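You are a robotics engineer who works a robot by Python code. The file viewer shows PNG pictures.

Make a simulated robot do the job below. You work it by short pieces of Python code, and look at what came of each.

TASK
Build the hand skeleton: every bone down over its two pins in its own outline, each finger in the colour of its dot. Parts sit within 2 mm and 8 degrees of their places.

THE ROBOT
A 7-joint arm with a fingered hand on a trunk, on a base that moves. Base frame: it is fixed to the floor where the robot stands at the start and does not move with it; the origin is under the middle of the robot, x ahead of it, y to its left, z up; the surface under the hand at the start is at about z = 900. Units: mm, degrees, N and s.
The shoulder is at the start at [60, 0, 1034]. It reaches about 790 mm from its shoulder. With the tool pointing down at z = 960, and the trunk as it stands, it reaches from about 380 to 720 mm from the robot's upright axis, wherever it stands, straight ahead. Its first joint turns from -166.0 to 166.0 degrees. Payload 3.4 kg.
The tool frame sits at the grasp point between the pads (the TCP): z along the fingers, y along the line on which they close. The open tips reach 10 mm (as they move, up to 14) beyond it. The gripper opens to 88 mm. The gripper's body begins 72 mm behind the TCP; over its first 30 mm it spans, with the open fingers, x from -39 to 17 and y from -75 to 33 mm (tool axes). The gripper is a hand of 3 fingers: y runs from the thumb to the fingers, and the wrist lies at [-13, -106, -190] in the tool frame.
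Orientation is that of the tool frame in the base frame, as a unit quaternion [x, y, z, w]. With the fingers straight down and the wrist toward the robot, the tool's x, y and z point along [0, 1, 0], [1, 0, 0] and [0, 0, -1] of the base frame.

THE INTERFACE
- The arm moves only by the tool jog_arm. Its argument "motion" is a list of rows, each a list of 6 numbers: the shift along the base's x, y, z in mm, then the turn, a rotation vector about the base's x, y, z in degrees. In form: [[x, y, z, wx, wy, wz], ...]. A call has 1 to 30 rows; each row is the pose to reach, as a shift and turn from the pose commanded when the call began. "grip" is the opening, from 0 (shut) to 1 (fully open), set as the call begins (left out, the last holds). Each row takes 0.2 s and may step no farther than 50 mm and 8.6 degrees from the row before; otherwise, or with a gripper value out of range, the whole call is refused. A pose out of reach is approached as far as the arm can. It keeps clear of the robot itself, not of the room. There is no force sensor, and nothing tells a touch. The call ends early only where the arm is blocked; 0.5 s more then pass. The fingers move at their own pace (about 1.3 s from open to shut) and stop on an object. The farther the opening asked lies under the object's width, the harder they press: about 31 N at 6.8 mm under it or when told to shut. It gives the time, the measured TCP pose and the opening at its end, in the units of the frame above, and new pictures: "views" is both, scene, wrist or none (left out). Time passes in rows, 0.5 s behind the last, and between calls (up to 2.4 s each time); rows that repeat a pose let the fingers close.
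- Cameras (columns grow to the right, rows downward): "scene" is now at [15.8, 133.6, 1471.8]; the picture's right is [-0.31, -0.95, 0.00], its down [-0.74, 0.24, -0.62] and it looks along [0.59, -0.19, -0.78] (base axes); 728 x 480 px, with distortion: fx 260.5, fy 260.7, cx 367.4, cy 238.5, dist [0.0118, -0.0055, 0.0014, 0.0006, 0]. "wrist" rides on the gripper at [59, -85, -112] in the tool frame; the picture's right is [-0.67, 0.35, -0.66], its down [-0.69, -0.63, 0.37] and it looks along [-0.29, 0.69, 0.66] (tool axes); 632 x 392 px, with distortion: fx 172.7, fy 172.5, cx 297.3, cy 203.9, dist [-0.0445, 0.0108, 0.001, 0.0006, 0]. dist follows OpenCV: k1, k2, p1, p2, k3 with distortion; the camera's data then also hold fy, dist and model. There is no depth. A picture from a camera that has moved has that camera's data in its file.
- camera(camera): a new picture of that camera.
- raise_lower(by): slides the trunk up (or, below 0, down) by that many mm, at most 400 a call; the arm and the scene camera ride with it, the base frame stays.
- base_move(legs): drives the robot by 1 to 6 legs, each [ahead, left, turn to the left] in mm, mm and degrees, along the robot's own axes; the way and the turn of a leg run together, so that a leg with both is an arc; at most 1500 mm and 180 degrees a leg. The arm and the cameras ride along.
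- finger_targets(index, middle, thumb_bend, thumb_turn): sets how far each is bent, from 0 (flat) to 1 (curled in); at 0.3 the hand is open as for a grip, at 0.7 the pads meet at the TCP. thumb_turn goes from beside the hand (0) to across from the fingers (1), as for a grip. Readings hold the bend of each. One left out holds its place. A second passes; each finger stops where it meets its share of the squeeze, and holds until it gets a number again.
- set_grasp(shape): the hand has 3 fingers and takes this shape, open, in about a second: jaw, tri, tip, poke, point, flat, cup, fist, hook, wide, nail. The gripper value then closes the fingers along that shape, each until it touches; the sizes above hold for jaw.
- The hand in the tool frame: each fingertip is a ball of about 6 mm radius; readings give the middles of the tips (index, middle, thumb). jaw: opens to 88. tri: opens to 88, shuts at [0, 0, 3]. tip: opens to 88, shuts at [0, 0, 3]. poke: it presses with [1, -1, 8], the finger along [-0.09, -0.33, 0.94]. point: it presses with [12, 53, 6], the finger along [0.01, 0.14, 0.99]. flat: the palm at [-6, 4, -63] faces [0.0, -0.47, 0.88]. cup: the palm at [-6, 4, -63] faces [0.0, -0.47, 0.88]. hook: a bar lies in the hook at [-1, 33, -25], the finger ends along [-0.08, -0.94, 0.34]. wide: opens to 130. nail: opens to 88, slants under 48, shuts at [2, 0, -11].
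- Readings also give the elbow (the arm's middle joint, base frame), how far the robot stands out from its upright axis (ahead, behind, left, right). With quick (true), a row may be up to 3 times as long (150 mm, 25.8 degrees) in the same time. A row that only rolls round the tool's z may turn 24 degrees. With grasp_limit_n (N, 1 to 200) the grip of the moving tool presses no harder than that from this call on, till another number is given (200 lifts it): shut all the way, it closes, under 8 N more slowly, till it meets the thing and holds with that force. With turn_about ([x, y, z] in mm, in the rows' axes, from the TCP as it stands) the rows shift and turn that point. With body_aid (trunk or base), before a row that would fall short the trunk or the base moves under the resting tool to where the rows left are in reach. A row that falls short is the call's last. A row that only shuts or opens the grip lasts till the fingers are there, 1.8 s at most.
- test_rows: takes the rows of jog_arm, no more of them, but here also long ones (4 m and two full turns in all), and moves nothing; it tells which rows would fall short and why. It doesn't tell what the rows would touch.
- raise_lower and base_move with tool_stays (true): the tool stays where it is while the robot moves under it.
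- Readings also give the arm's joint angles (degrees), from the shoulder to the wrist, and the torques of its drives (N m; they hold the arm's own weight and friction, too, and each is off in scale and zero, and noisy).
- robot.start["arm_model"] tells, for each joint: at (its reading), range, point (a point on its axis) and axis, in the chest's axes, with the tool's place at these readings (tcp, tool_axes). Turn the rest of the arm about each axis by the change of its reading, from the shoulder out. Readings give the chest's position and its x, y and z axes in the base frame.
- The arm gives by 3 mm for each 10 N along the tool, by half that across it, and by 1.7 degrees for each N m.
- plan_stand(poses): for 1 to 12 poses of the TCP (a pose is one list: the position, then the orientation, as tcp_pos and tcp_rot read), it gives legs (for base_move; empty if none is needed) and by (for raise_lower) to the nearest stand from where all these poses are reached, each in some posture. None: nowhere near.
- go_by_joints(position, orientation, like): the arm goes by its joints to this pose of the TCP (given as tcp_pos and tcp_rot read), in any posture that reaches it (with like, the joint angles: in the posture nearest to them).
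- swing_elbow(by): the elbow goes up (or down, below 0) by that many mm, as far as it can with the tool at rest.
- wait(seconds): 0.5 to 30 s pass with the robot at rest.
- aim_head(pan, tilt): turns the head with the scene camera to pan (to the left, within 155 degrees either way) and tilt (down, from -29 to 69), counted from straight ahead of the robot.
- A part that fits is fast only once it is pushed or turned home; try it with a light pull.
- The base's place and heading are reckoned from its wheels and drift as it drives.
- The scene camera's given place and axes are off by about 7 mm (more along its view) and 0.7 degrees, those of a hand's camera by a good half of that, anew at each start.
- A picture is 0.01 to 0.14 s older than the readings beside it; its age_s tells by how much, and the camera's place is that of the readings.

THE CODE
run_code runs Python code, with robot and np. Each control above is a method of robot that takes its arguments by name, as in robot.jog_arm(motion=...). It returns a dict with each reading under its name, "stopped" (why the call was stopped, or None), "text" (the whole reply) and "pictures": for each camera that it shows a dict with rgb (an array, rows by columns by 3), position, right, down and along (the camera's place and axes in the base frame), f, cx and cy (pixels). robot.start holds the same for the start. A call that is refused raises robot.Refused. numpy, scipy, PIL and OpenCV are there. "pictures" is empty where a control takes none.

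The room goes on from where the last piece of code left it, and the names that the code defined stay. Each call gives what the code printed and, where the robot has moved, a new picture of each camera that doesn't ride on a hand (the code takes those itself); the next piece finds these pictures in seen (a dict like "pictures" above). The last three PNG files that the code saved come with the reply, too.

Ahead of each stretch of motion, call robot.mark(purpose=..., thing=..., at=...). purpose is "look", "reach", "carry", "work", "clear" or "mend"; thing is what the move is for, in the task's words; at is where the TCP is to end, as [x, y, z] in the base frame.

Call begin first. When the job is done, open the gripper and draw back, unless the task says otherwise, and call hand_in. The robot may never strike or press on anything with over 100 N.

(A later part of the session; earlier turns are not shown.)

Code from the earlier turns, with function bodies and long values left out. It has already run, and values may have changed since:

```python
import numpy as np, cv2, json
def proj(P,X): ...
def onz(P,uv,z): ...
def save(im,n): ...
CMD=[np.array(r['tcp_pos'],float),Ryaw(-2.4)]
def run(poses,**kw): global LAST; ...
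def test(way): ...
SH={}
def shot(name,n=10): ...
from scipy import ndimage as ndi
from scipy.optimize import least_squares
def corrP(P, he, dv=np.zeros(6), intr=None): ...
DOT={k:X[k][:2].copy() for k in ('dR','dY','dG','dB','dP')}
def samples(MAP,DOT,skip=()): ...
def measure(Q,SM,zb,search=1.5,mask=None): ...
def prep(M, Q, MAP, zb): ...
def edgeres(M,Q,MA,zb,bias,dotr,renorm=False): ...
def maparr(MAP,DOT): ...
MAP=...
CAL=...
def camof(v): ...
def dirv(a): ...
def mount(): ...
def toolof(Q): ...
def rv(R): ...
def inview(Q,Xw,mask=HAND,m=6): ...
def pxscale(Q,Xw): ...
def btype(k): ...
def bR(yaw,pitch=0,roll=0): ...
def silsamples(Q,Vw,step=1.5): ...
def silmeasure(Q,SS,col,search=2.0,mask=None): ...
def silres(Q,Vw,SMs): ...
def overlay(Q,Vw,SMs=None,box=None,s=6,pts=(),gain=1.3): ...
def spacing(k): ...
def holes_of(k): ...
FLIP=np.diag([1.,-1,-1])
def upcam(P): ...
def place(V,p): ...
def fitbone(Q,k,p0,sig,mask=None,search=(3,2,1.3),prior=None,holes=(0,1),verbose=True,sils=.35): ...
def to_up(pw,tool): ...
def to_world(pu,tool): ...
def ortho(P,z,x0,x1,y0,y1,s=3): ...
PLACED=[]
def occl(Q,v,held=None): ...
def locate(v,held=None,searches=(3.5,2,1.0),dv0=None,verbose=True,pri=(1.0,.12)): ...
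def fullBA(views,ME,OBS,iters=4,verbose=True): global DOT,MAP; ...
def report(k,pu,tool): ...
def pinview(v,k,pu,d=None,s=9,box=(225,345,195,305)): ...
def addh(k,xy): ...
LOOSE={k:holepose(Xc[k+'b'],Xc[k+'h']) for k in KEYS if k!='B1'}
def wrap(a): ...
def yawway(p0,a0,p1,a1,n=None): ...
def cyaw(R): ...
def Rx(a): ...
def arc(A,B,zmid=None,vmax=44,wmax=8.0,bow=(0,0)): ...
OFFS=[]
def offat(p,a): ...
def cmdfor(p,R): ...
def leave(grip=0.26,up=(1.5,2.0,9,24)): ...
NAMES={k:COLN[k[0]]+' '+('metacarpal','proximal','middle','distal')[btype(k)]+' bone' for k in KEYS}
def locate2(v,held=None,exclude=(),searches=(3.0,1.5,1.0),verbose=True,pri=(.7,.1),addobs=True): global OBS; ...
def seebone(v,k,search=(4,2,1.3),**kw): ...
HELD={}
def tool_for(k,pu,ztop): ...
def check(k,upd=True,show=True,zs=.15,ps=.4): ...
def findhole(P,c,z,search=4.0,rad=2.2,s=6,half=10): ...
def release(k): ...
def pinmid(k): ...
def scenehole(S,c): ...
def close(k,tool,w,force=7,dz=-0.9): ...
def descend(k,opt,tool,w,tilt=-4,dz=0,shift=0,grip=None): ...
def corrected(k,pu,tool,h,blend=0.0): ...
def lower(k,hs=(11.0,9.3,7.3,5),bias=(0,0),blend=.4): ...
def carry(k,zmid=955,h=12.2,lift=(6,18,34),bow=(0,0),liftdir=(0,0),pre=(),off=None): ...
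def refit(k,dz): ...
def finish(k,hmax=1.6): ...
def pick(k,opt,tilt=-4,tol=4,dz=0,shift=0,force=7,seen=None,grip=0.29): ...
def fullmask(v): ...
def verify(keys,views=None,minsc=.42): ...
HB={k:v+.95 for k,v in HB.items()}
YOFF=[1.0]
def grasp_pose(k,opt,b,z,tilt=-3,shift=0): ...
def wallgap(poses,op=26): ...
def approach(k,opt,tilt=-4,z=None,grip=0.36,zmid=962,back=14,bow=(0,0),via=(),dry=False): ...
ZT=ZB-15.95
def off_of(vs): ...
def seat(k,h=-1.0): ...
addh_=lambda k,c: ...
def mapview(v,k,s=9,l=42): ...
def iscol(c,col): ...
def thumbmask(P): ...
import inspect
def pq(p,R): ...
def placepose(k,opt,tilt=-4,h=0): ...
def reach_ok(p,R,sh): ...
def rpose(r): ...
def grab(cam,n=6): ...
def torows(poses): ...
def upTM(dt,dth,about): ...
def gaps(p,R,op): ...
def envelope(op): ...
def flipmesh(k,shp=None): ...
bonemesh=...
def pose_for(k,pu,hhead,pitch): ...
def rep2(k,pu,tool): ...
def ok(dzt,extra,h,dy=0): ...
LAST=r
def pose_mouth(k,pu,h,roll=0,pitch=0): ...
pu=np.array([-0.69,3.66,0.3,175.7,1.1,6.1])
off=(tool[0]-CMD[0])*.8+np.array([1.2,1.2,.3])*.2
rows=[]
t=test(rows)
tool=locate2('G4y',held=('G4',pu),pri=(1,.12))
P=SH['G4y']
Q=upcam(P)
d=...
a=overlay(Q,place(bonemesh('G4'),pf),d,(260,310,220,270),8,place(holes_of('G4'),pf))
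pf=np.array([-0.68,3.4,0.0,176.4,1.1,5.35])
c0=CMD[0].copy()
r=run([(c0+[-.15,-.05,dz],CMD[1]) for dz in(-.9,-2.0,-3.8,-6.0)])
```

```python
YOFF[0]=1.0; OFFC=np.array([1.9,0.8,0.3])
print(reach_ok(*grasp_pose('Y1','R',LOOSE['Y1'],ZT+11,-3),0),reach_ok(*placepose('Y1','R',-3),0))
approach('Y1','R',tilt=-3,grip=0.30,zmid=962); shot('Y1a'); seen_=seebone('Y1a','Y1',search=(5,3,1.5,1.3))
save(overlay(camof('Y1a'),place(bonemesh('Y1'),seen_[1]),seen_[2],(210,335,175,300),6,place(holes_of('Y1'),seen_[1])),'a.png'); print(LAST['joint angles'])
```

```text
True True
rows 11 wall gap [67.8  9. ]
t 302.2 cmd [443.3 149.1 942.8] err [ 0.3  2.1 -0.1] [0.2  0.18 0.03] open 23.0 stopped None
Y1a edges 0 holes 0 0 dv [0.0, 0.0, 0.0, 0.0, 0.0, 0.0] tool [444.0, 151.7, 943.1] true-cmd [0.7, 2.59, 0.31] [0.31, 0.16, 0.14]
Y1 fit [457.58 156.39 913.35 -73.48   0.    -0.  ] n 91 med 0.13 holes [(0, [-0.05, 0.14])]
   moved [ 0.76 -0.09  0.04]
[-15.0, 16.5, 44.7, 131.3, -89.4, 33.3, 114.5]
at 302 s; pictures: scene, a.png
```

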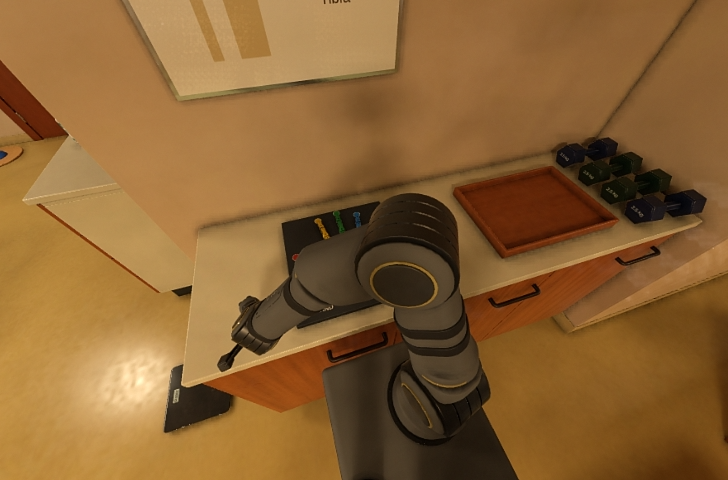

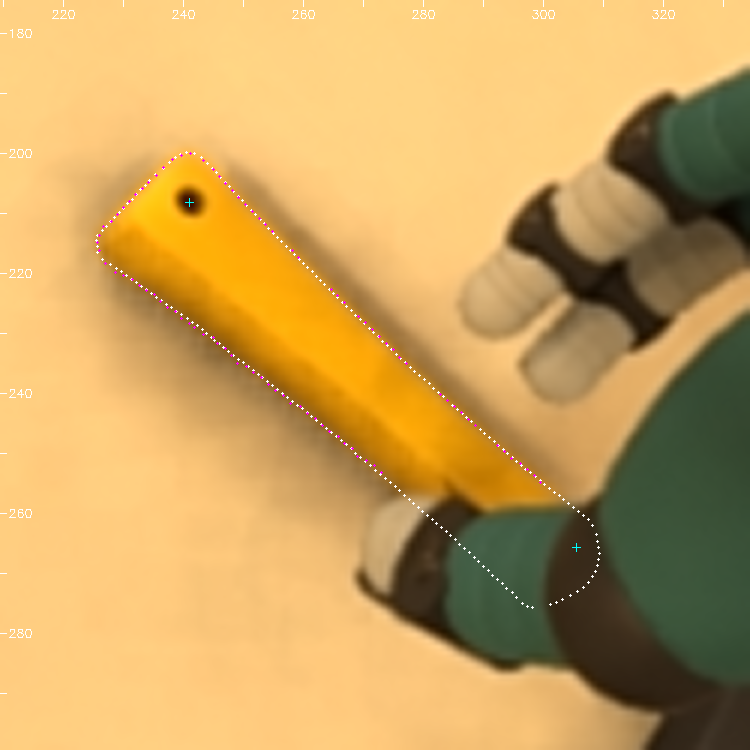

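```python
OFFC=np.array([1.9,1.5,0.3]); pick('Y1','R',tilt=-3,dz=-0.6,force=7,seen=seen_,grip=None,shift=-1.5)
```

```text
t 303.8 cmd [457.5 153.4 910.7] err [0.2 2.7 0. ] [0.13 0.1  0.39] open 24.8 stopped None
[[6.7, 19.7, 3.4], [-10.3, 19.1, 4.3], [-0.8, -20.1, 2.0]] [-0.5, -6.74, 1.09, -3.55, -0.19, 0.11, 0.08]
Y1b edges 0 holes 0 0 dv [0.0, 0.0, 0.0, 0.0, 0.0, 0.0] tool [457.73, 155.47, 910.73] true-cmd [0.24, 2.12, 0.04] [0.24, -0.0, 0.52]
Y1 fit [456.36 155.89 913.35 -73.24  -0.    -0.  ] n 85 med 0.15 holes [(0, [0.04, 0.27])]
   moved [-1.22 -0.5   0.24]
   in hand before closing [  0.79   1.05   2.68 179.86   0.1   -3.14]
t 305.7 cmd [457.5 153.4 910.7] err [0.9 1.3 0.7] [0.13 0.1  0.39] open 11.8 stopped None
[[3.8, 8.8, 2.9], [-9.1, 8.6, 2.8], [0.4, -13.9, 2.1]] [-0.09, -7.69, 1.3, -3.84, -0.16, 0.21, 0.03]
Y1c edges 0 holes 0 0 dv [0.0, 0.0, 0.0, 0.0, 0.0, 0.0] tool [457.07, 154.41, 911.21] true-cmd [-0.42, 1.06, 0.52] [0.18, 0.1, 0.51]
Y1 fit [  0.99   1.74   2.19 176.81   0.12  -3.03] n 105 med 0.16 holes [(0, [-0.01, 0.11])]
Y1 fit [  1.1    2.29   3.21 176.85  -0.02  -3.56] n 106 med 0.13 holes [(0, [0.01, 0.05])]
   tip heights over the counter [8.7 8.8 8.3]
at 306 s; pictures: scene, a.png
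```

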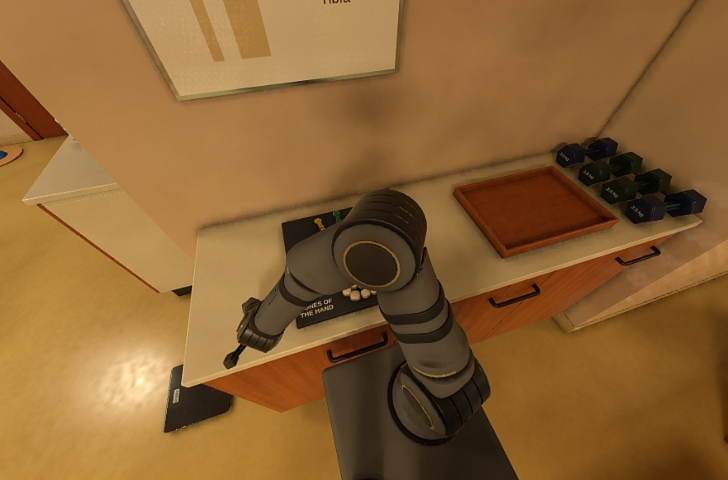

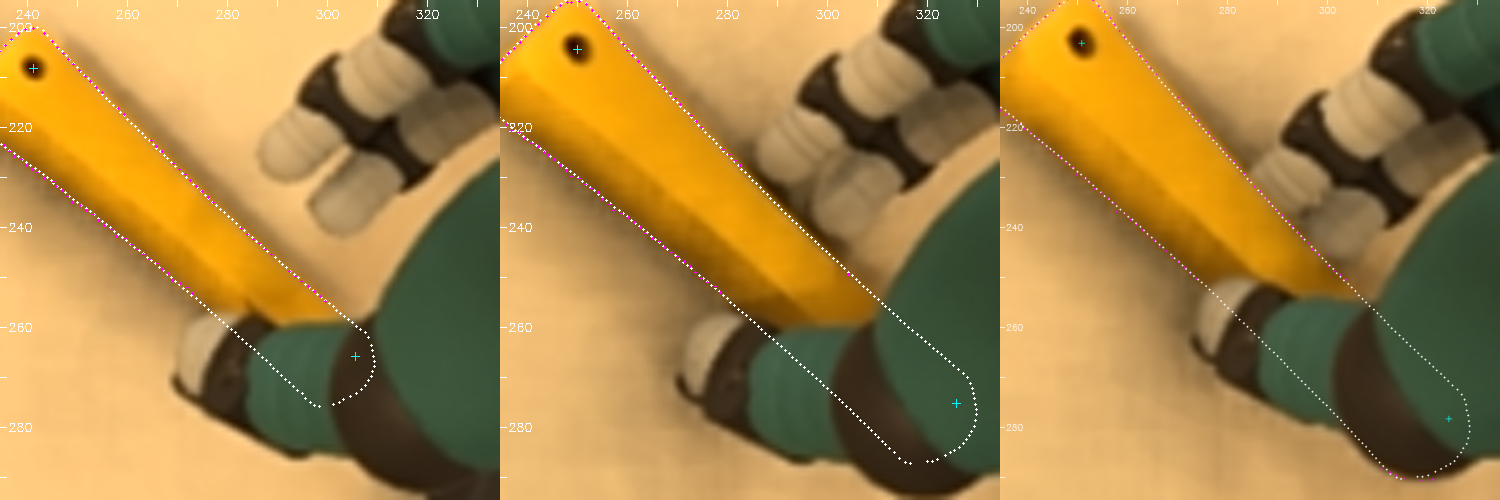

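```python
OFFS[:]=[o for o in OFFS if o[0][2]>925]; OFFB=np.array([1.2,0.8,0.2]); carry('Y1',zmid=966,lift=(6,20,40)); save(check('Y1',ps=1.2),'b.png'); print(LAST['joint angles'])
save(cv2.resize(SH[HELD['v']]['rgb'],None,fx=2,fy=2,interpolation=cv2.INTER_CUBIC),'a.png')
```

```text
t 309.9 cmd [532.1 -78.  939.2] err [ 2.3  1.7 -0.6] [-0.1   0.34  0.09] open 11.1 stopped None
[[3.8, 8.8, 2.9], [-9.1, 8.6, 2.8], [0.4, -13.9, 2.1]] [-0.42, -8.98, 1.49, -4.3, 0.38, -0.19, 0.07]
Y1_63 edges (30, 0.032) holes 0 0 dv [-0.34, -0.1, 0.23, 0.0, 0.01, -0.03] tool [533.72, -75.82, 938.7] true-cmd [1.67, 2.19, -0.51] [-0.04, 0.38, 0.08]
Y1 fit [  0.85   1.81   2.28 179.46   3.13  -2.84] n 79 med 0.28 holes [(0, [0.08, 0.02])]
   change since grasp [-0.14  0.06  0.09  2.65  3.    0.18] free [-0.06  1.35  1.55  1.61  1.83  2.16] tips [[0.0, 0.0, 0.0], [0.0, 0.0, 0.0], [0.0, 0.0, 0.0]]
Y1 holes (along,across,height over seat) base (0.86, -0.69, 13.99) head (0.64, 3.27, 9.17) pitch/roll [3.1 0.1]
[29.1, 32.6, 29.6, 105.9, -152.4, -58.4, 59.1]
at 310 s; pictures: scene, b.png, a.png
```

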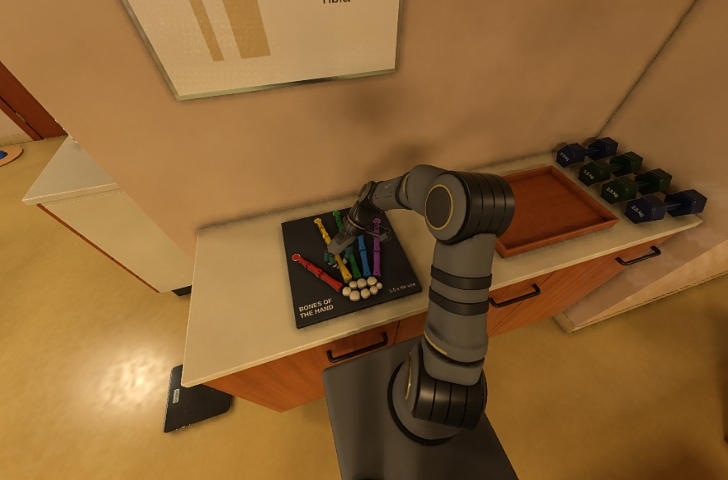

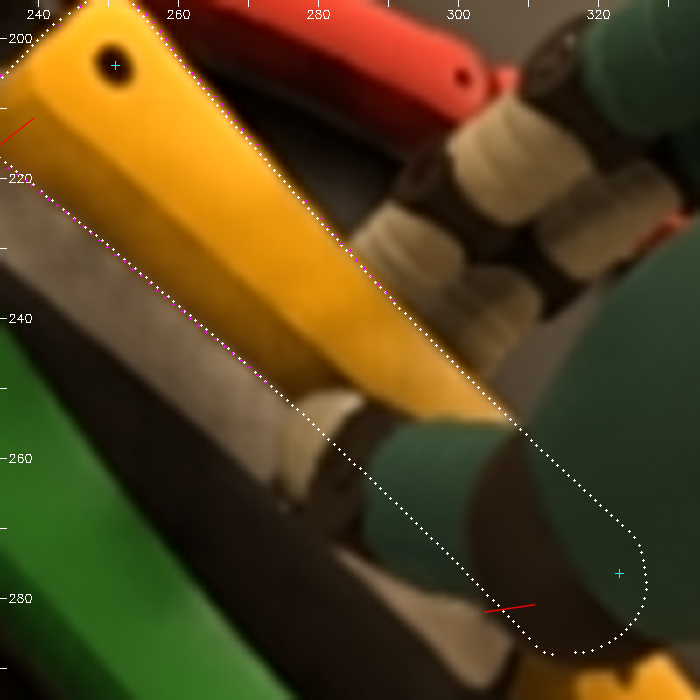

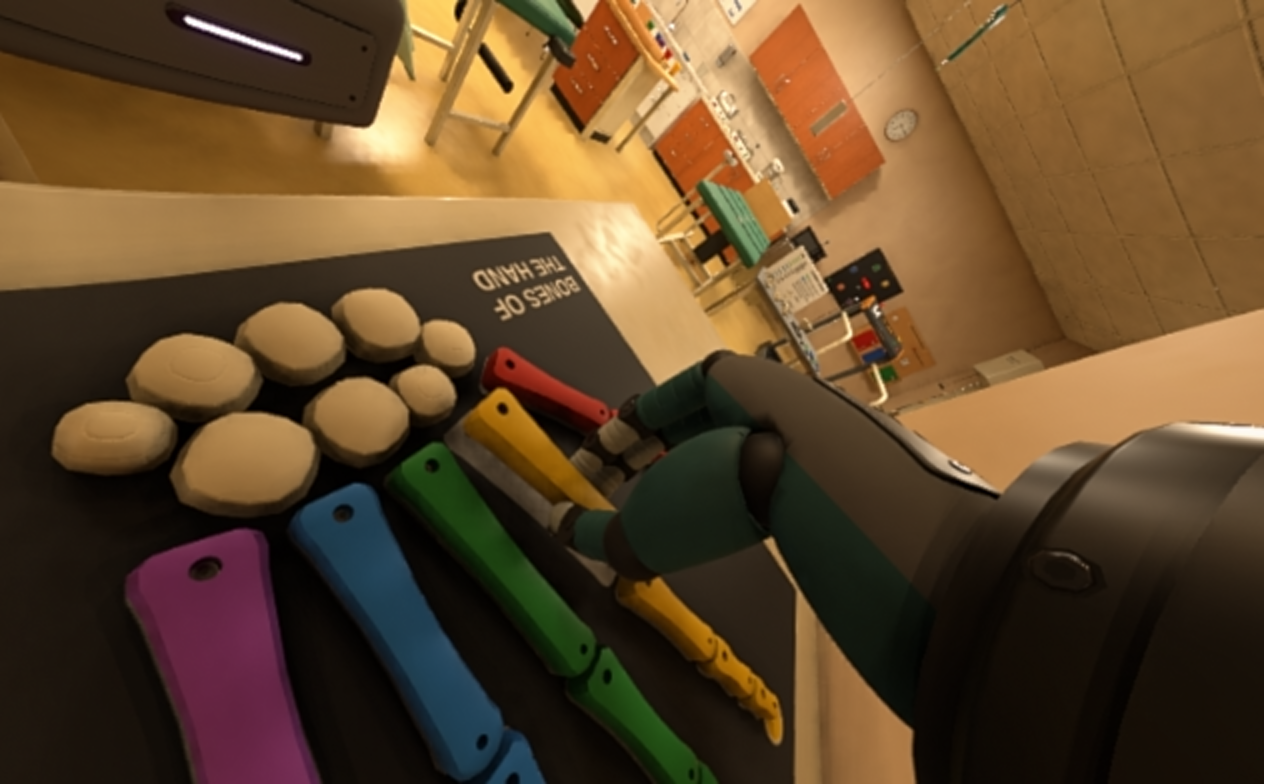

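```python
shot('Y1x',24)
save(np.hstack([cv2.resize((np.clip(SH[v]['rgb'][188:302,222:336]/255*g_,0,1)**.75*255).astype(np.uint8),None,fx=7,fy=7,interpolation=cv2.INTER_CUBIC) for v,g_ in(('Y1c',1),('Y1x',1.2))]),'a.png')
```

```text
at 310 s; pictures: a.png
```

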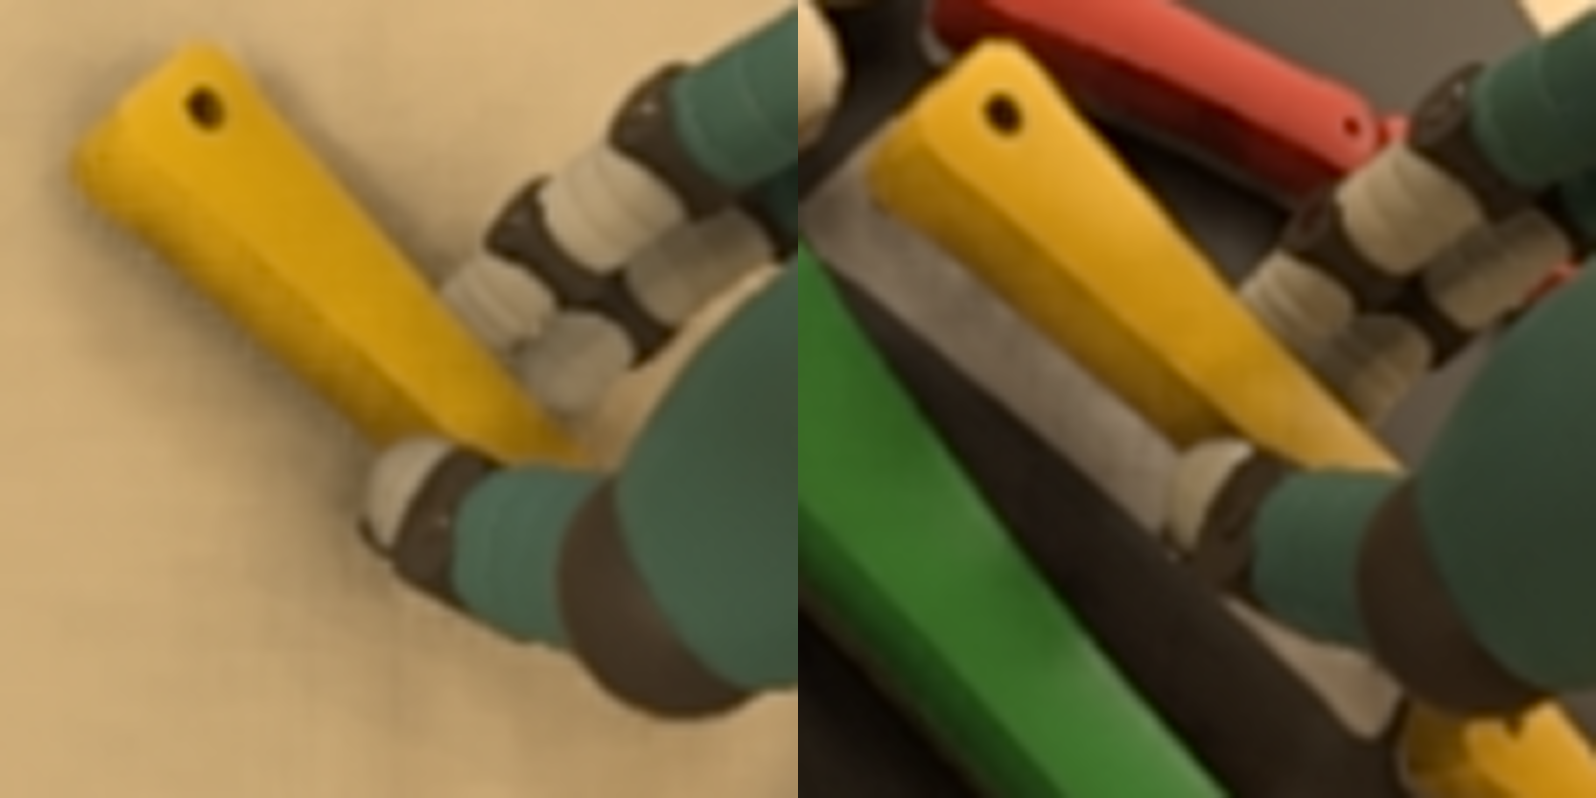

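```python
HX=verify(PLACED)
```

```text
B1 b views 35 along -0.20 across 0.34 top over board 13.25 +- 0.05 res 0.12
B1 h views 42 along -0.06 across -0.27 top over board 13.11 +- 0.06 res 0.31
B3 b views 39 along -0.12 across 0.26 top over board 12.36 +- 0.05 res 0.08
B3 h views 33 along -0.12 across 0.39 top over board 12.08 +- 0.05 res 0.06
Y2 b views 35 along 0.31 across -0.19 top over board 12.97 +- 0.05 res 0.05
Y2 h views 16 along 0.05 across -0.34 top over board 12.62 +- 0.08 res 0.06
B2 b views 39 along 0.15 across 0.30 top over board 12.96 +- 0.05 res 0.05
B2 h views 36 along -0.14 across 0.36 top over board 12.70 +- 0.05 res 0.06
P2 b views 22 along -0.04 across -0.42 top over board 12.98 +- 0.06 res 0.06
P2 h views 18 along -0.31 across -0.32 top over board 12.70 +- 0.06 res 0.06
Y3 b views 20 along -0.22 across -0.26 top over board 12.29 +- 0.06 res 0.05
Y3 h views 5 along -0.22 across -0.42 top over board 12.07 +- 0.11 res 0.06
P3 b views 29 along -0.16 across -0.10 top over board 12.35 +- 0.05 res 0.06
P3 h views 22 along -0.17 across -0.19 top over board 12.16 +- 0.07 res 0.09
R1 b views 30 along 0.46 across 0.39 top over board 13.17 +- 0.05 res 0.05
R1 h views 11 along 0.60 across 0.47 top over board 12.89 +- 0.15 res 0.08
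Y4 b views 5 along 0.34 across -0.28 top over board 11.79 +- 0.14 res 0.10
Y4 h views 2 along 0.15 across -0.25 top over board 11.55 +- 0.17 res 0.09
R2 b views 18 along 0.76 across -0.23 top over board 12.87 +- 0.13 res 0.04
R2 h views 0
P1 b views 6 along 0.10 across 0.46 top over board 13.24 +- 0.17 res 0.12
P1 h views 14 along -0.01 across 0.38 top over board 12.93 +- 0.07 res 0.07
P4 b views 8 along 0.63 across -0.13 top over board 12.33 +- 0.12 res 0.06
P4 h views 5 along 0.36 across -0.14 top over board 11.97 +- 1.22 res 0.05
R3 b views 3 along -0.08 across 0.68 top over board 11.44 +- 1.93 res 0.06
R3 h views 0
B4 b views 19 along 0.59 across 0.03 top over board 11.83 +- 0.09 res 0.09
B4 h views 19 along 0.34 across -0.01 top over board 11.63 +- 0.11 res 0.09
G1 b views 11 along 0.66 across -0.23 top over board 13.28 +- 0.11 res 0.05
G1 h views 15 along 0.40 across -0.43 top over board 12.99 +- 0.11 res 0.05
G2 b views 11 along 0.53 across -0.43 top over board 13.02 +- 0.20 res 0.03
G2 h views 10 along 0.17 across -0.22 top over board 12.74 +- 0.37 res 0.04
G3 b views 4 along 0.30 across 0.15 top over board 12.53 +- 0.89 res 0.06
G3 h views 3 along 0.05 across 0.19 top over board 12.47 +- 2.91 res 0.05
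G4 b views 0
G4 h views 0
at 310 s; pictures: none, as the robot has not moved
```

```python
def locate3(v,held=None,verbose=True):
    P=SH[v]; locate2(v,held=held,pri=(1,.12),verbose=False); x=np.r_[CAL['dv'][v],CAL['bias'][v]]; x0=x.copy(); x0[:6]*=.5
    SM=samples(MAP,DOT,PLACED); MA=maparr(MAP,DOT)
    for it in range(2):
        Q=corrP(P,CAL['he'],x[:6],CAL['intr']); mk=occl(Q,v,held); M=measure(Q,SM,CAL['zb'],1.5,mk)
        M=prep(M,Q,MAP,CAL['zb']) if M is not None and len(M['sc'])>=10 else None; ob=[]
        for (k,j),c in HX.items():
            if (k,j) in(('R3',0),('G3',1),('P4',1),('B1',1)): continue
            if inview(Q,c,mk) and pxscale(Q,c)>.5:
                c1,q=findhole(Q,c[:2],c[2],2.5)
                if c1 is not None and q>.4: ob.append((k+'bh'[j],c,proj(Q,np.r_[c1,c[2]]),max(.12,.15*pxscale(Q,c))))
        def rr(x):
            Q=corrP(P,CAL['he'],x[:6],CAL['intr']); r=[(proj(Q,c)-u)/s for _,c,u,s in ob]
            if M is not None: r.append(edgeres(M,Q,MA,CAL['zb'],x[6:],CAL['dotr'])/.4)
            return np.concatenate(r+[(x[:3]-x0[:3])/1.2,(x[3:6]-x0[3:6])/.15,(x[6:]-[.1,.13,.35])/.05])
        x=least_squares(rr,x,loss='cauchy',f_scale=1.5).x
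    CAL['dv'][v]=x[:6]; Q=camof(v); p,R=toolof(Q); pc,Rc=P['cmd']
    if verbose: print(v,[(n,np.linalg.norm(proj(Q,c)-u).round(2).item()) for n,c,u,s in ob],'tool',p.round(2),'true-cmd',(p-pc).round(2),rv(R@Rc.T).round(2))
    return p,R
def linP(P):
    Q={k:v for k,v in P.items() if k!='coef'}; Q['rgb']=((np.clip(P['rgb'],0,255)/255)**2.2*255*1.5).astype(np.float32); return Q
def fitY(v,p0,pitch=-.5,z=2.15,lin=False,verbose=True):
    P=SH[v]; m=thumbmask(P); Q=upcam(linP(P) if lin else P); Q0=upcam(P); V=bonemesh('Y1'); hl=holes_of('Y1')[0]; p=np.array(p0,float); p[2]=z; p[4]=pitch
    for sr in(2,1.3):
        d=silmeasure(Q,silsamples(Q,place(V,p)),'Y',sr,m); d=d[d[:,3]+d[:,4]<560]
        c=place(hl,p); c1,q=findhole(Q0,c[:2],c[2],search=3); u=proj(Q0,np.r_[c1,c[2]])
        up=(d[:,5]>0.3)&(d[:,6]<0); lo=(d[:,5]<0)&(d[:,6]>0.3)
        def mk(x): return np.array([x[0],x[1],z,x[2],pitch,x[3]])
        f=least_squares(lambda x:np.r_[(silres(Q,place(V,mk(x)),d)-x[4]*up-x[5]*lo)/.5,(proj(Q0,place(hl,mk(x)))-u)/.1,(x[3]+3.1)/1,x[4:]/.4],[p[0],p[1],p[3],p[5],0,0],loss='soft_l1'); p=mk(f.x)
    if verbose: print(v,'lin' if lin else '   ',p.round(2),'bias',f.x[4:].round(2),'n',up.sum(),lo.sum(),len(d),'med',np.median(np.abs(f.fun[:len(d)]*.5)).round(2))
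    return p,d
tool=locate3('Y1x',held=('Y1',HELD['pu']))
for v in('Y1c','Y1x'):
    for lin in(False,True):
        pf,d=fitY(v,HELD['pu0'],pitch=0.1 if v=='Y1c' else -.5,lin=lin)
        if v=='Y1x': rep2('Y1',pf,tool)
```

```text
Y1x [] tool [533.73 -75.8  938.67] true-cmd [ 1.67  2.21 -0.54] [-0.04  0.37  0.07]
Y1c     [  0.99   1.6    2.15 176.85   0.1   -3.26] bias [0.09 0.23] n 44 36 99 med 0.13
numpy/_core/fromnumeric.py:3860: RuntimeWarning: Mean of empty slice.
  return _methods._mean(a, axis=axis, dtype=dtype,
numpy/_core/_methods.py:144: RuntimeWarning: invalid value encountered in scalar divide
  ret = ret.dtype.type(ret / rcount)
Y1c lin [  1.02   1.67   2.15 176.75   0.1   -3.1 ] bias [0. 0.] n 0 0 0 med nan
Y1x     [  0.68   1.68   2.15 176.98  -0.5   -1.62] bias [0.24 0.72] n 33 35 81 med 0.19
  hole mouths (along,across,height): base [1.01, 1.87, 11.09] head [1.01, 1.63, 11.77] pitch/roll [-0.4  1.3]
Y1x lin [  0.55   1.67   2.15 176.97  -0.5   -2.79] bias [0.14 0.  ] n 22 0 27 med 0.09
  hole mouths (along,across,height): base [1.14, 1.61, 11.09] head [1.14, 1.37, 11.76] pitch/roll [-0.4  0.1]
at 310 s; pictures: none, as the robot has not moved
```

```python
src=inspect.getsource(locate3).replace('if inview(Q,c,mk) and','if inview(Q,c,fullmask(v)) and'); exec(src)
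tool=locate3('Y1x',held=('Y1',HELD['pu'])); pf=np.array([0.65,1.68,2.15,177.0,-0.5,-2.6]); rep2('Y1',pf,tool)
```

```text
Y1x [('B1b', 1.72), ('R1b', 0.04), ('P1b', 0.1), ('G1b', 0.46), ('G1h', 0.07), ('G2b', 0.1)] tool [533.72 -75.96 938.89] true-cmd [ 1.67  2.06 -0.32] [-0.03  0.41  0.11]
  hole mouths (along,across,height): base [1.02, 1.44, 11.34] head [1.02, 1.31, 11.96] pitch/roll [-0.4  0.3]
at 310 s; pictures: none, as the robot has not moved
```

```python
def chkY(v):
    global tool,pf
    shot(v,14); tool=locate3(v,held=('Y1',pf)); p2,d=fitY(v,pf); p3,_=fitY(v,pf,lin=True); pf=np.r_[(p2+p3)[:5]/2,-2.6]; e=rep2('Y1',pf,tool)
    save(overlay(upcam(SH[v]),place(bonemesh('Y1'),pf),d,(222,336,188,302),7,place(holes_of('Y1'),pf)),'a.png'); return e
off=(tool[0]-CMD[0])*.75+np.array([1.5,1.3,.1])*.25
rows=[]
for h in(11.2,10.7):
    p,R=pose_mouth('Y1',pf,h); rows.append((p-off,R@tool[1].T@CMD[1]))
robot.mark(purpose='work',thing=NAMES['Y1']+' onto its two pins',at=pose_mouth('Y1',pf,0)[0].round().tolist())
r=run(rows); print(r['joint torques']); e=chkY('Y1y')
```

```text
t 310.5 cmd [531.3 -79.2 938.1] err [2.7 1.8 0.5] [-0.3   0.05  0.12] open 11.1 stopped None
[-0.39, -9.33, 1.23, -4.24, 0.46, -0.24, -0.02]
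Y1y [('B1b', 1.63), ('R1b', 0.04), ('P1b', 0.07), ('G1b', 0.28), ('G1h', 0.1), ('G2b', 0.09)] tool [533.03 -77.18 938.46] true-cmd [1.74 2.05 0.33] [-0.21  0.21  0.06]
Y1y     [  0.58   1.7    2.15 176.96  -0.5   -2.23] bias [0.34 0.56] n 29 35 71 med 0.16
Y1y lin [  0.54   1.16   2.15 177.64  -0.5   -2.82] bias [0.07 0.  ] n 21 0 27 med 0.12
  hole mouths (along,across,height): base [0.24, 0.19, 11.1] head [0.24, 0.58, 11.4] pitch/roll [-0.2 -0.2]
at 310 s; pictures: scene, a.png
```

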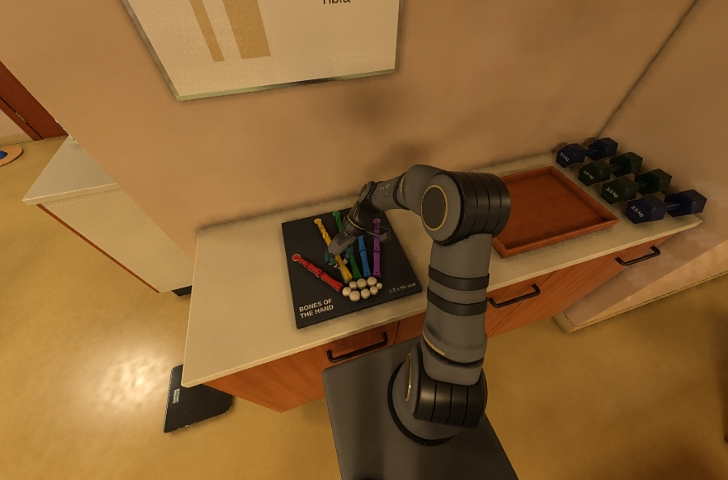

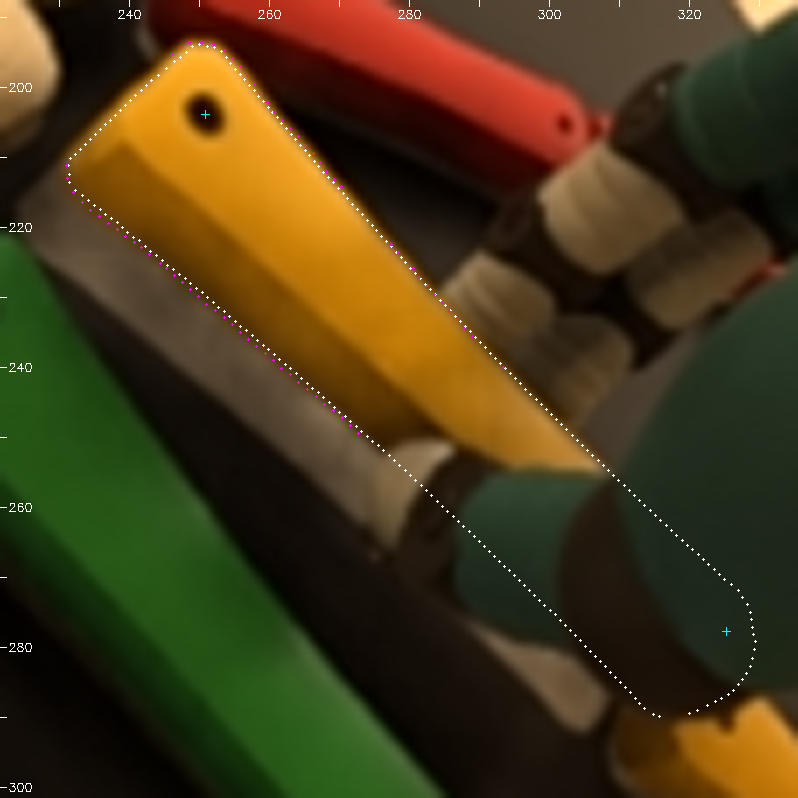

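```python
c0=CMD[0].copy()
r=run([(c0+[-.12,-.25,dz],CMD[1]) for dz in(-1.0,-2.2,-3.8,-5.8)]); print(r['joint torques'],r['fingertips']); e=chkY('Y1z')
```

```text
t 311.4 cmd [531.2 -79.5 932.3] err [2.4 2.5 2.8] [-0.3   0.06  0.01] open 10.1 stopped None
[-0.6, -8.23, 1.19, -3.33, 0.28, -0.2, -0.03] [[3.8, 8.8, 2.9], [-9.1, 8.6, 2.8], [-0.4, -13.8, 0.9]]
Y1z [('B1b', 1.75), ('R1b', 0.04), ('P1b', 0.13), ('G1b', 0.13), ('G1h', 0.03), ('G2b', 0.03)] tool [532.53 -77.81 934.38] true-cmd [1.36 1.66 2.04] [-0.09  0.12 -0.02]
Y1z     [ -0.01   1.58   2.15 178.13  -0.5   -1.87] bias [0.24 0.53] n 23 34 62 med 0.19
Y1z lin [ -0.04   1.26   2.15 178.5   -0.5   -2.69] bias [0.11 0.  ] n 19 0 23 med 0.11
  hole mouths (along,across,height): base [0.31, -1.07, 6.9] head [0.29, 0.8, 7.43] pitch/roll [-0.3 -0.1]
at 311 s; pictures: scene, a.png
```

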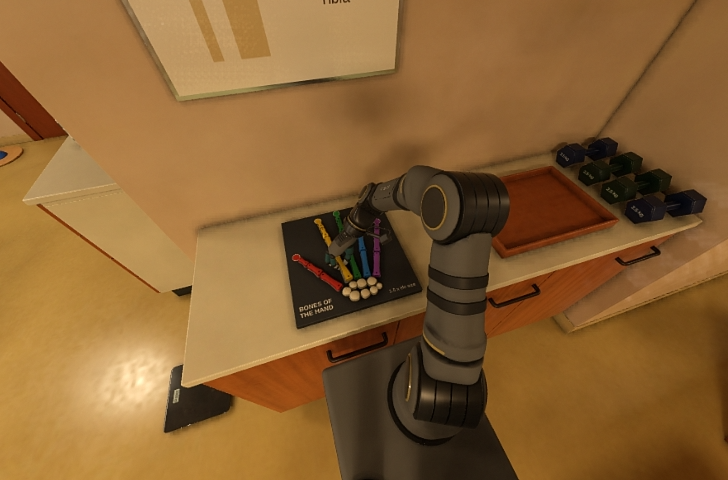

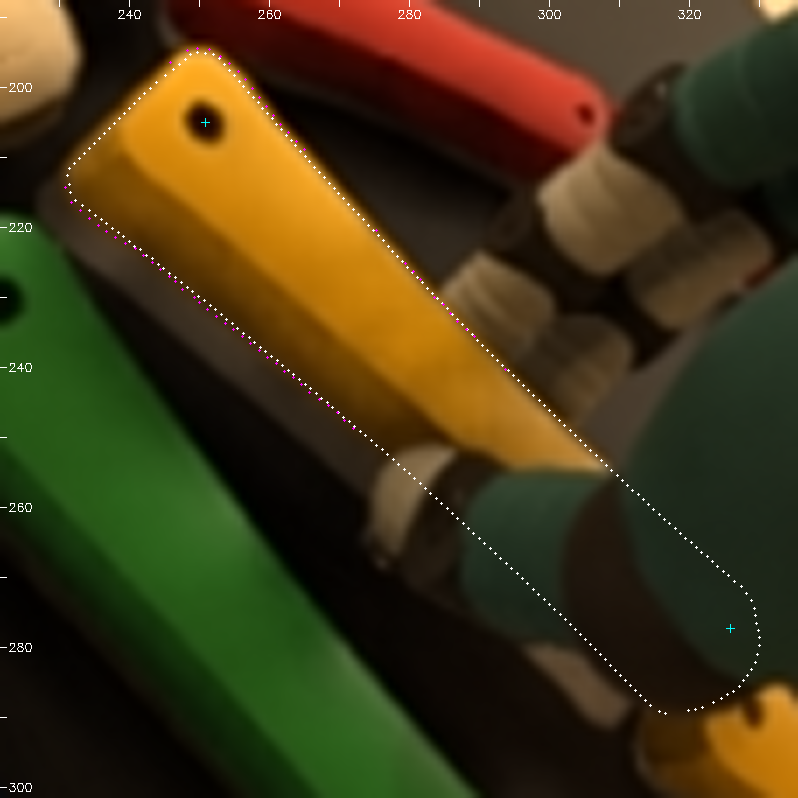

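```python
shot('Y1w',24); CAL['dv']['Y1w']=CAL['dv']['Y1z']
for v in('Y1y','Y1w'):
    P=SH[v]; Q=upcam(P); m=thumbmask(P)
    for sg in([5,5,3,8,6,10],[5,5,.05,8,.05,10]):
        p_,d=fitbone(Q,'Y1',[.5,1.5,2.15,177.3,-.5,-2.6],sg,m,search=(2,1.3))
save(np.hstack([cv2.resize((np.clip(SH[v]['rgb'][188:302,215:336]/255*1.5,0,1)**.6*255).astype(np.uint8),None,fx=7,fy=7,interpolation=cv2.INTER_CUBIC) for v in('Y1y','Y1w')]),'a.png')
S=grab('scene',16); save(cv2.resize(np.clip(S['rgb'][215:305,295:395]*1.5,0,255).astype(np.uint8),None,fx=9,fy=9,interpolation=cv2.INTER_CUBIC),'b.png')
```

```text
Y1 fit [  1.06   3.81   4.93 178.33   1.67  -1.06] n 76 med 0.12 holes [(0, [0.01, 0.01])]
Y1 fit [  0.58   1.88   2.17 176.84  -0.49  -2.57] n 70 med 0.46 holes [(0, [-0.1, 0.01])]
Y1 fit [  0.5    3.45   4.53 179.54   1.87  -0.67] n 71 med 0.14 holes [(0, [-0.0, 0.02])]
Y1 fit [ -0.04   1.78   2.16 177.97  -0.49  -2.38] n 61 med 0.36 holes [(0, [-0.06, 0.05])]
at 311 s; pictures: a.png, b.png
```

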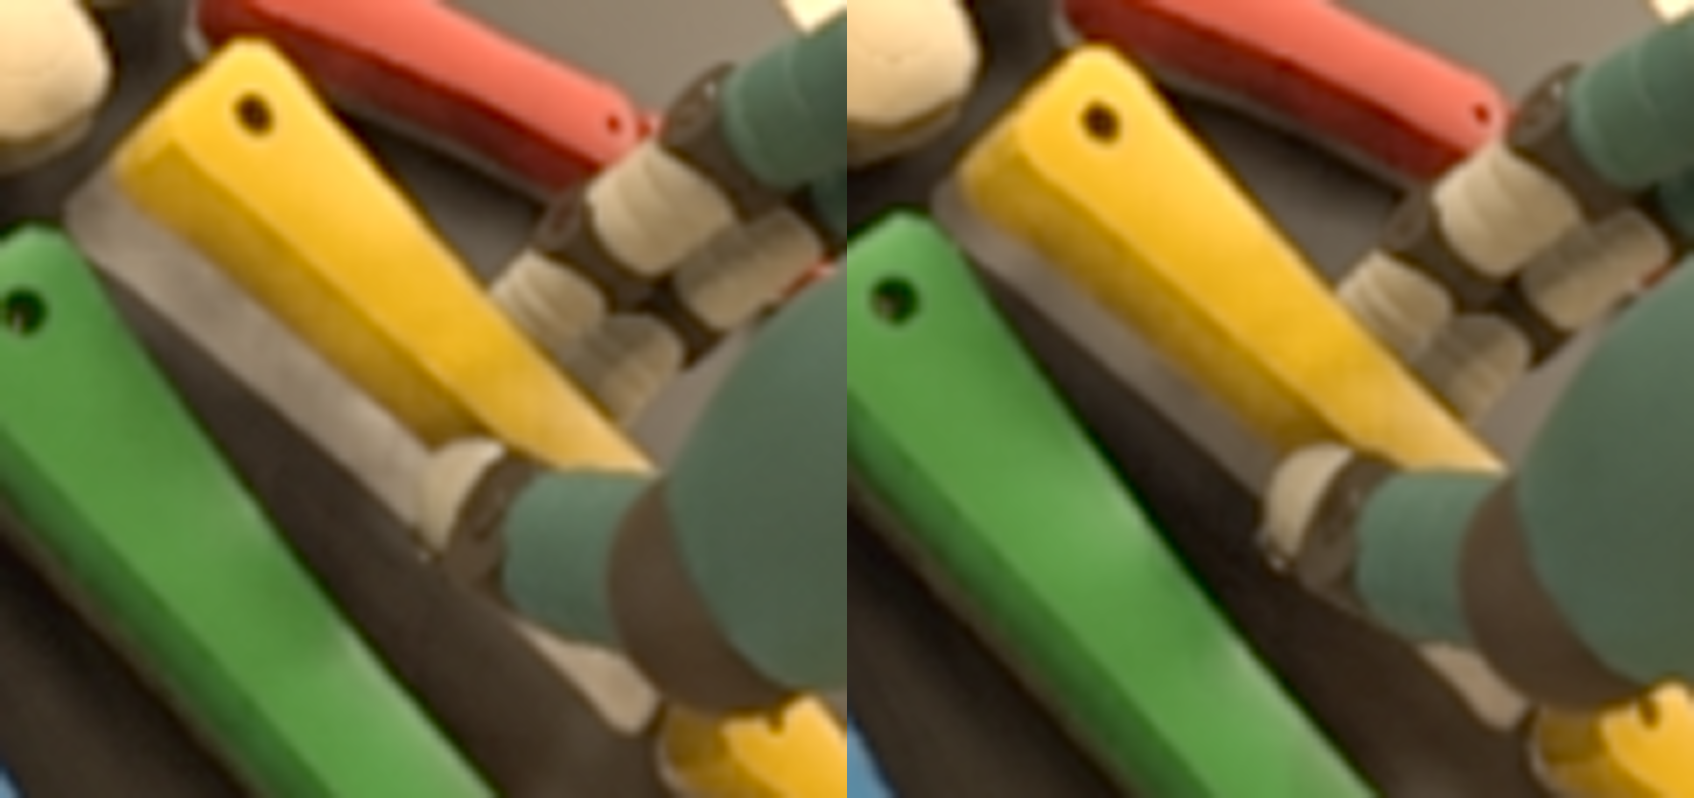

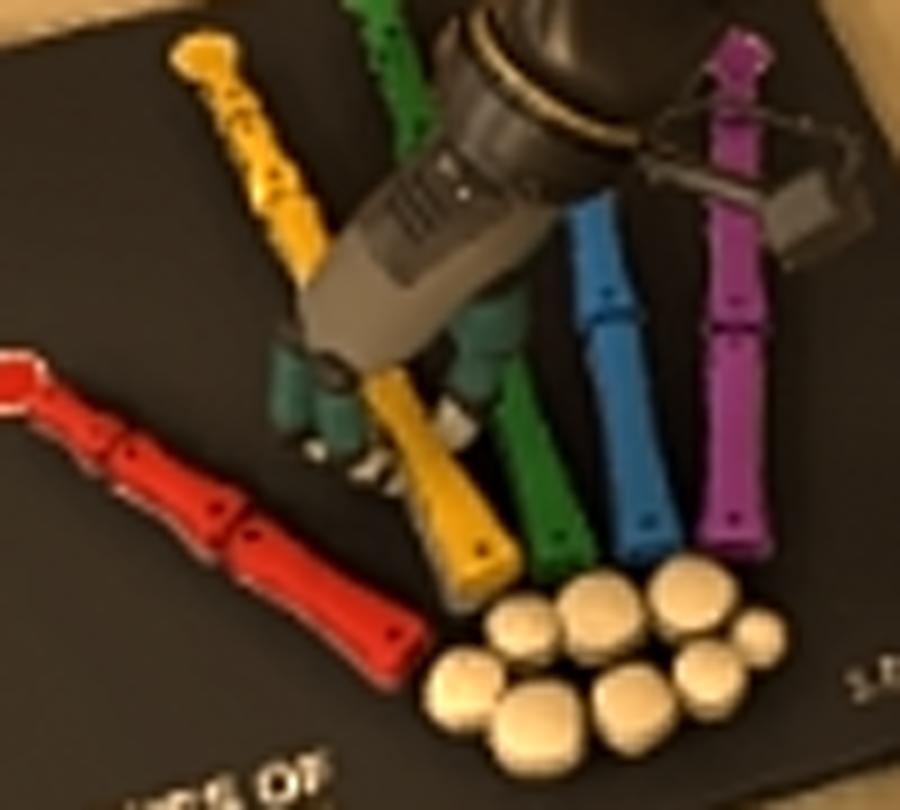

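```python
def scenepx(S,u0,r=2.2):
    g=S['rgb'].max(2); z=8; x0,y0=int(u0[0])-6,int(u0[1])-6
    pt=cv2.resize(g[y0:y0+13,x0:x0+13].astype(np.float32),None,fx=z,fy=z,interpolation=cv2.INTER_CUBIC); ax=(np.arange(13*z)+.5)/z-.5; X,Y=np.meshgrid(ax+x0,ax+y0)
    sm=ndi.gaussian_filter(pt,.4*z); ring=np.array([ndi.shift(sm,(1.6*z*np.cos(a),1.6*z*np.sin(a)),order=0,mode='nearest') for a in np.linspace(0,2*np.pi,12,endpoint=False)])
    sc=np.sort(ring,0)[2]-sm; i=np.unravel_index(np.where(np.hypot(X-u0[0],Y-u0[1])<r,sc,-99).argmax(),sc.shape); c=np.array([X[i],Y[i]])
    m=np.hypot(X-c[0],Y-c[1])<1.7
    f=least_squares(lambda q:(q[2]+q[3]*(X-c[0])+q[4]*(Y-c[1])-q[5]*np.exp(-((X-q[0])**2+(Y-q[1])**2)/(2*.75**2))-pt)[m],[c[0],c[1],pt[m].max(),0,0,30]); return f.x[:2],f.x[5]
S=grab('scene',40); D=[]
g0=np.array([295+558/9-.5,215+535/9-.5])-proj(S,HX['G1',0]); print('rough offset',g0)
for kk in(('G1',0),('B1',0),('P1',0),('R1',0),('R2',0),('P2',0),('B2',0)):
    u,a=scenepx(S,proj(S,HX[kk])+g0); D.append(u-proj(S,HX[kk])); print(kk,D[-1].round(2),round(a))
D=np.array(D); dm=np.median(D[:4],0)
uy,a=scenepx(S,np.array([295+482/9-.5,215+550/9-.5])); print(uy,a)
Q=camof('Y1w'); c=place(holes_of('Y1')[0],to_world(pf,tool)); c1,q=findhole(Q,c[:2],c[2],3); uw=proj(Q,np.r_[c1,c[2]])
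dY=dirv(MAP['Y1'][2]); nY=np.array([-dY[1],dY[0]]); pin0=pinmid('Y1')+dY*holes_of('Y1')[0,0]
for hh in(4,5.5,7,8.5,10,11.5):
    X=np.r_[onz(Q,uw,CAL['zb']+HB[0]+hh)[0][:2],CAL['zb']+HB[0]+hh]; print(hh,'along/across',np.round([(X[:2]-pin0)@dY,(X[:2]-pin0)@nY],2),'scene residual px',(proj(S,X)+dm-uy).round(2))
```

```text
rough offset [-1.07925659  1.37127186]
('G1', 0) [-0.88  1.55] 24
('B1', 0) [-0.61  1.28] 29
('P1', 0) [-0.87  1.19] 39
('R1', 0) [-0.79  1.9 ] 42
('R2', 0) [-0.84  1.92] 38
('P2', 0) [-1.27  0.9 ] 20
('B2', 0) [-0.95  0.99] 25
[348.04605495 275.69214539] 69.68634926492032
4 along/across [0.54 1.19] scene residual px [-1.22  0.91]
5.5 along/across [0.39 0.03] scene residual px [-0.84  0.5 ]
7 along/across [ 0.25 -1.14] scene residual px [-0.45  0.09]
8.5 along/across [ 0.1 -2.3] scene residual px [-0.07 -0.32]
10 along/across [-0.04 -3.46] scene residual px [ 0.32 -0.74]
11.5 along/across [-0.18 -4.62] scene residual px [ 0.71 -1.15]
at 311 s; pictures: none, as the robot has not moved
```

```python
def jointY(v,w0,S=None,verbose=True):
    S=dict(grab('scene',40) if S is None else S); D={}
    for kk in(('G1',0),('R1',0),('B1',0),('R2',0)): D[kk]=scenepx(S,proj(S,HX[kk])+[-.8,1.6])[0]-proj(S,HX[kk])
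    dm=.4*D['G1',0]+.3*D['R1',0]+.15*D['B1',0]+.15*D['R2',0]; S['cx']=S['cx']+dm[0]; S['cy']=S['cy']+dm[1]
    Q=camof(v); m=thumbmask(SH[v]); V=bonemesh('Y1'); hl=holes_of('Y1')[0]; w=np.array(w0,float)
    for sr in(2,1.3):
        d=silmeasure(Q,silsamples(Q,place(V,w)),'Y',sr,m); d=d[d[:,3]+d[:,4]<560]
        ds=silmeasure(S,silsamples(S,place(V,w)),'Y',1.2,None); ds=ds[ds[:,4]>256.5]
        c=place(hl,w); c1,q=findhole(Q,c[:2],c[2],3); u=proj(Q,np.r_[c1,c[2]]); us=scenepx(S,proj(S,c),1.5)[0]
        f=least_squares(lambda x:np.r_[(silres(Q,place(V,x[:6]),d)-x[6])/.9,(silres(S,place(V,x[:6]),ds)-x[7])/.3,(proj(Q,place(hl,x[:6]))-u)/.1,(proj(S,place(hl,x[:6]))-us)/.12,x[6]/.3,x[7]/.3,x[4]/2,x[5]/1.5],np.r_[w,0,0],loss='soft_l1'); w=f.x[:6]
    C=np.linalg.inv(f.jac.T@f.jac); tl=toolof(Q); pu=to_up(w,tl)
    print('dm',dm.round(2),'n',len(d),len(ds),'bias',f.x[6:].round(2),'sd',np.sqrt(np.diag(C))[:6].round(2),'scene hole res',(proj(S,place(hl,w))-us).round(2),'pu',pu.round(2)); rep2('Y1',pu,tl)
    return w,pu,overlay(S,place(V,w),ds,(325,365,245,285),14,place(holes_of('Y1'),w))
wl,pul,im0=jointY('Y1w',to_world([.5,3.0,4,178,0,-2.6],tool),S)
c0=CMD[0].copy(); robot.mark(purpose='mend',thing=NAMES['Y1']+': off the pin tips and over the pins',at=(tool[0]+[0,1,2]).round().tolist())
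r=run([(c0+[0,0,2.6],CMD[1]),(c0+np.r_[nY*1.0,3.8],CMD[1])]); print(r['joint torques'],r['fingertips'])
shot('Y1u',20); tool=locate3('Y1u',held=('Y1',pul)); w,pu,im1=jointY('Y1u',to_world(pul,tool)); fitY('Y1u',pf); save(np.hstack([im0,im1]),'a.png')
```

```text
dm [-0.81  1.67] n 62 22 bias [0.17 0.07] sd [0.08 0.35 0.48 0.5  0.7  1.11] scene hole res [-0.01 -0.09] pu [  0.2    3.14   4.21 177.7   -0.89  -1.74]
  hole mouths (along,across,height): base [0.25, -2.2, 8.6] head [0.24, -1.32, 9.71] pitch/roll [-0.7  0.8]
t 312.3 cmd [531.1 -78.5 936.1] err [ 3.1  2.2 -0.1] [-0.18  0.07 -0.1 ] open 11.6 stopped None
[-0.52, -8.96, 1.72, -3.71, 0.38, -0.83, 0.09] [[6.2, 9.6, 2.5], [-9.1, 8.6, 2.8], [-0.4, -13.8, 0.9]]
Y1u [('B1b', 1.59), ('R1b', 0.09), ('P1b', 0.14), ('G1b', 0.12), ('G1h', 0.13), ('G2b', 0.15)] tool [533.28 -77.46 935.9 ] true-cmd [ 2.21  1.01 -0.24] [-0.18  0.17 -0.04]
dm [-0.83  1.66] n 77 20 bias [0.26 0.08] sd [0.1  0.29 0.4  0.43 0.61 0.99] scene hole res [-0.16 -0.14] pu [ -0.14   2.89   3.41 177.9    3.48  -2.2 ]
  hole mouths (along,across,height): base [0.43, -2.04, 12.83] head [0.23, -0.59, 7.0] pitch/roll [3.7 0.2]
Y1u     [ -0.7    1.73   2.15 175.36  -0.5   -1.63] bias [0.19 1.02] n 33 35 73 med 0.24
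at 312 s; pictures: scene, a.png
```

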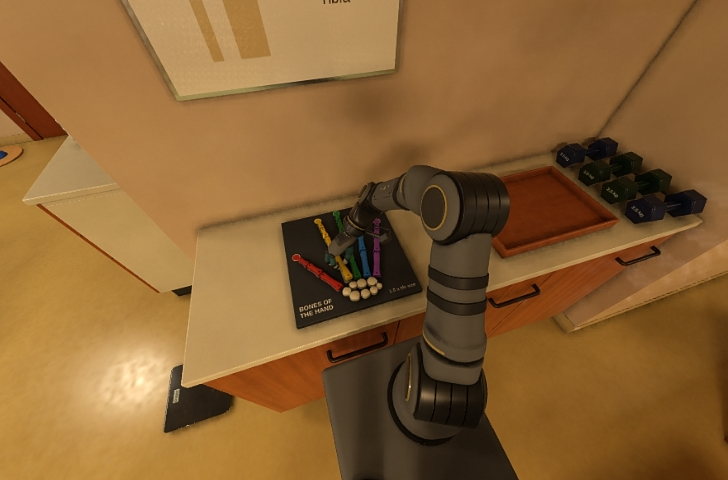

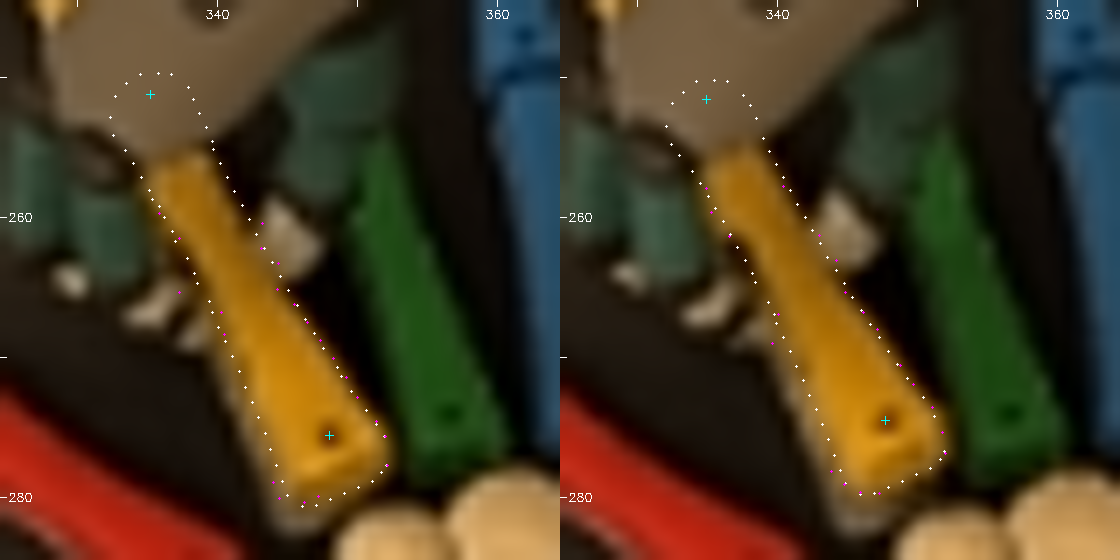

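```python
p,R=pose_for('Y1',pu,7.0,2.7); p=p+np.r_[dY*.15-nY*.15,0]; off=(tool[0]-CMD[0])*np.array([.8,.9,.5])+np.array([1.6,1.5,.3])*np.array([.2,.1,.5]); T=(p-off,R@tool[1].T@CMD[1]); print(p-tool[0],rv(R@tool[1].T))
r=run([T,T]); print(r['joint torques'])
shot('Y1v',20); tool=locate3('Y1v',held=('Y1',pu)); w,pu,im1=jointY('Y1v',to_world(pu,tool)); save(im1,'a.png')
```

```text
[-0.38093287  1.16727766 -0.79728906] [-0.12647991 -1.03179913 -0.91053903]
t 312.8 cmd [530.8 -77.4 935.1] err [2.6 0.9 0.6] [0.02 0.08 0.21] open 11.6 stopped None
[-0.17, -9.47, 2.04, -3.02, 0.38, -0.92, 0.1]
Y1v [('B1b', 1.63), ('Y2h', 0.07), ('R1b', 0.01), ('P1b', 0.08), ('G1b', 0.11), ('G1h', 0.04), ('G2b', 0.21)] tool [532.81 -76.54 935.11] true-cmd [2.   0.82 0.04] [-0.03  0.16  0.32]
dm [-0.83  1.67] n 77 21 bias [0.21 0.02] sd [0.1  0.26 0.38 0.41 0.58 0.98] scene hole res [-0.11 -0.09] pu [ -0.27   2.85   3.27 177.99   4.41  -2.21]
  hole mouths (along,across,height): base [0.13, -0.7, 11.82] head [-0.05, 0.06, 6.16] pitch/roll [3.6 0.1]
at 313 s; pictures: scene, a.png
```

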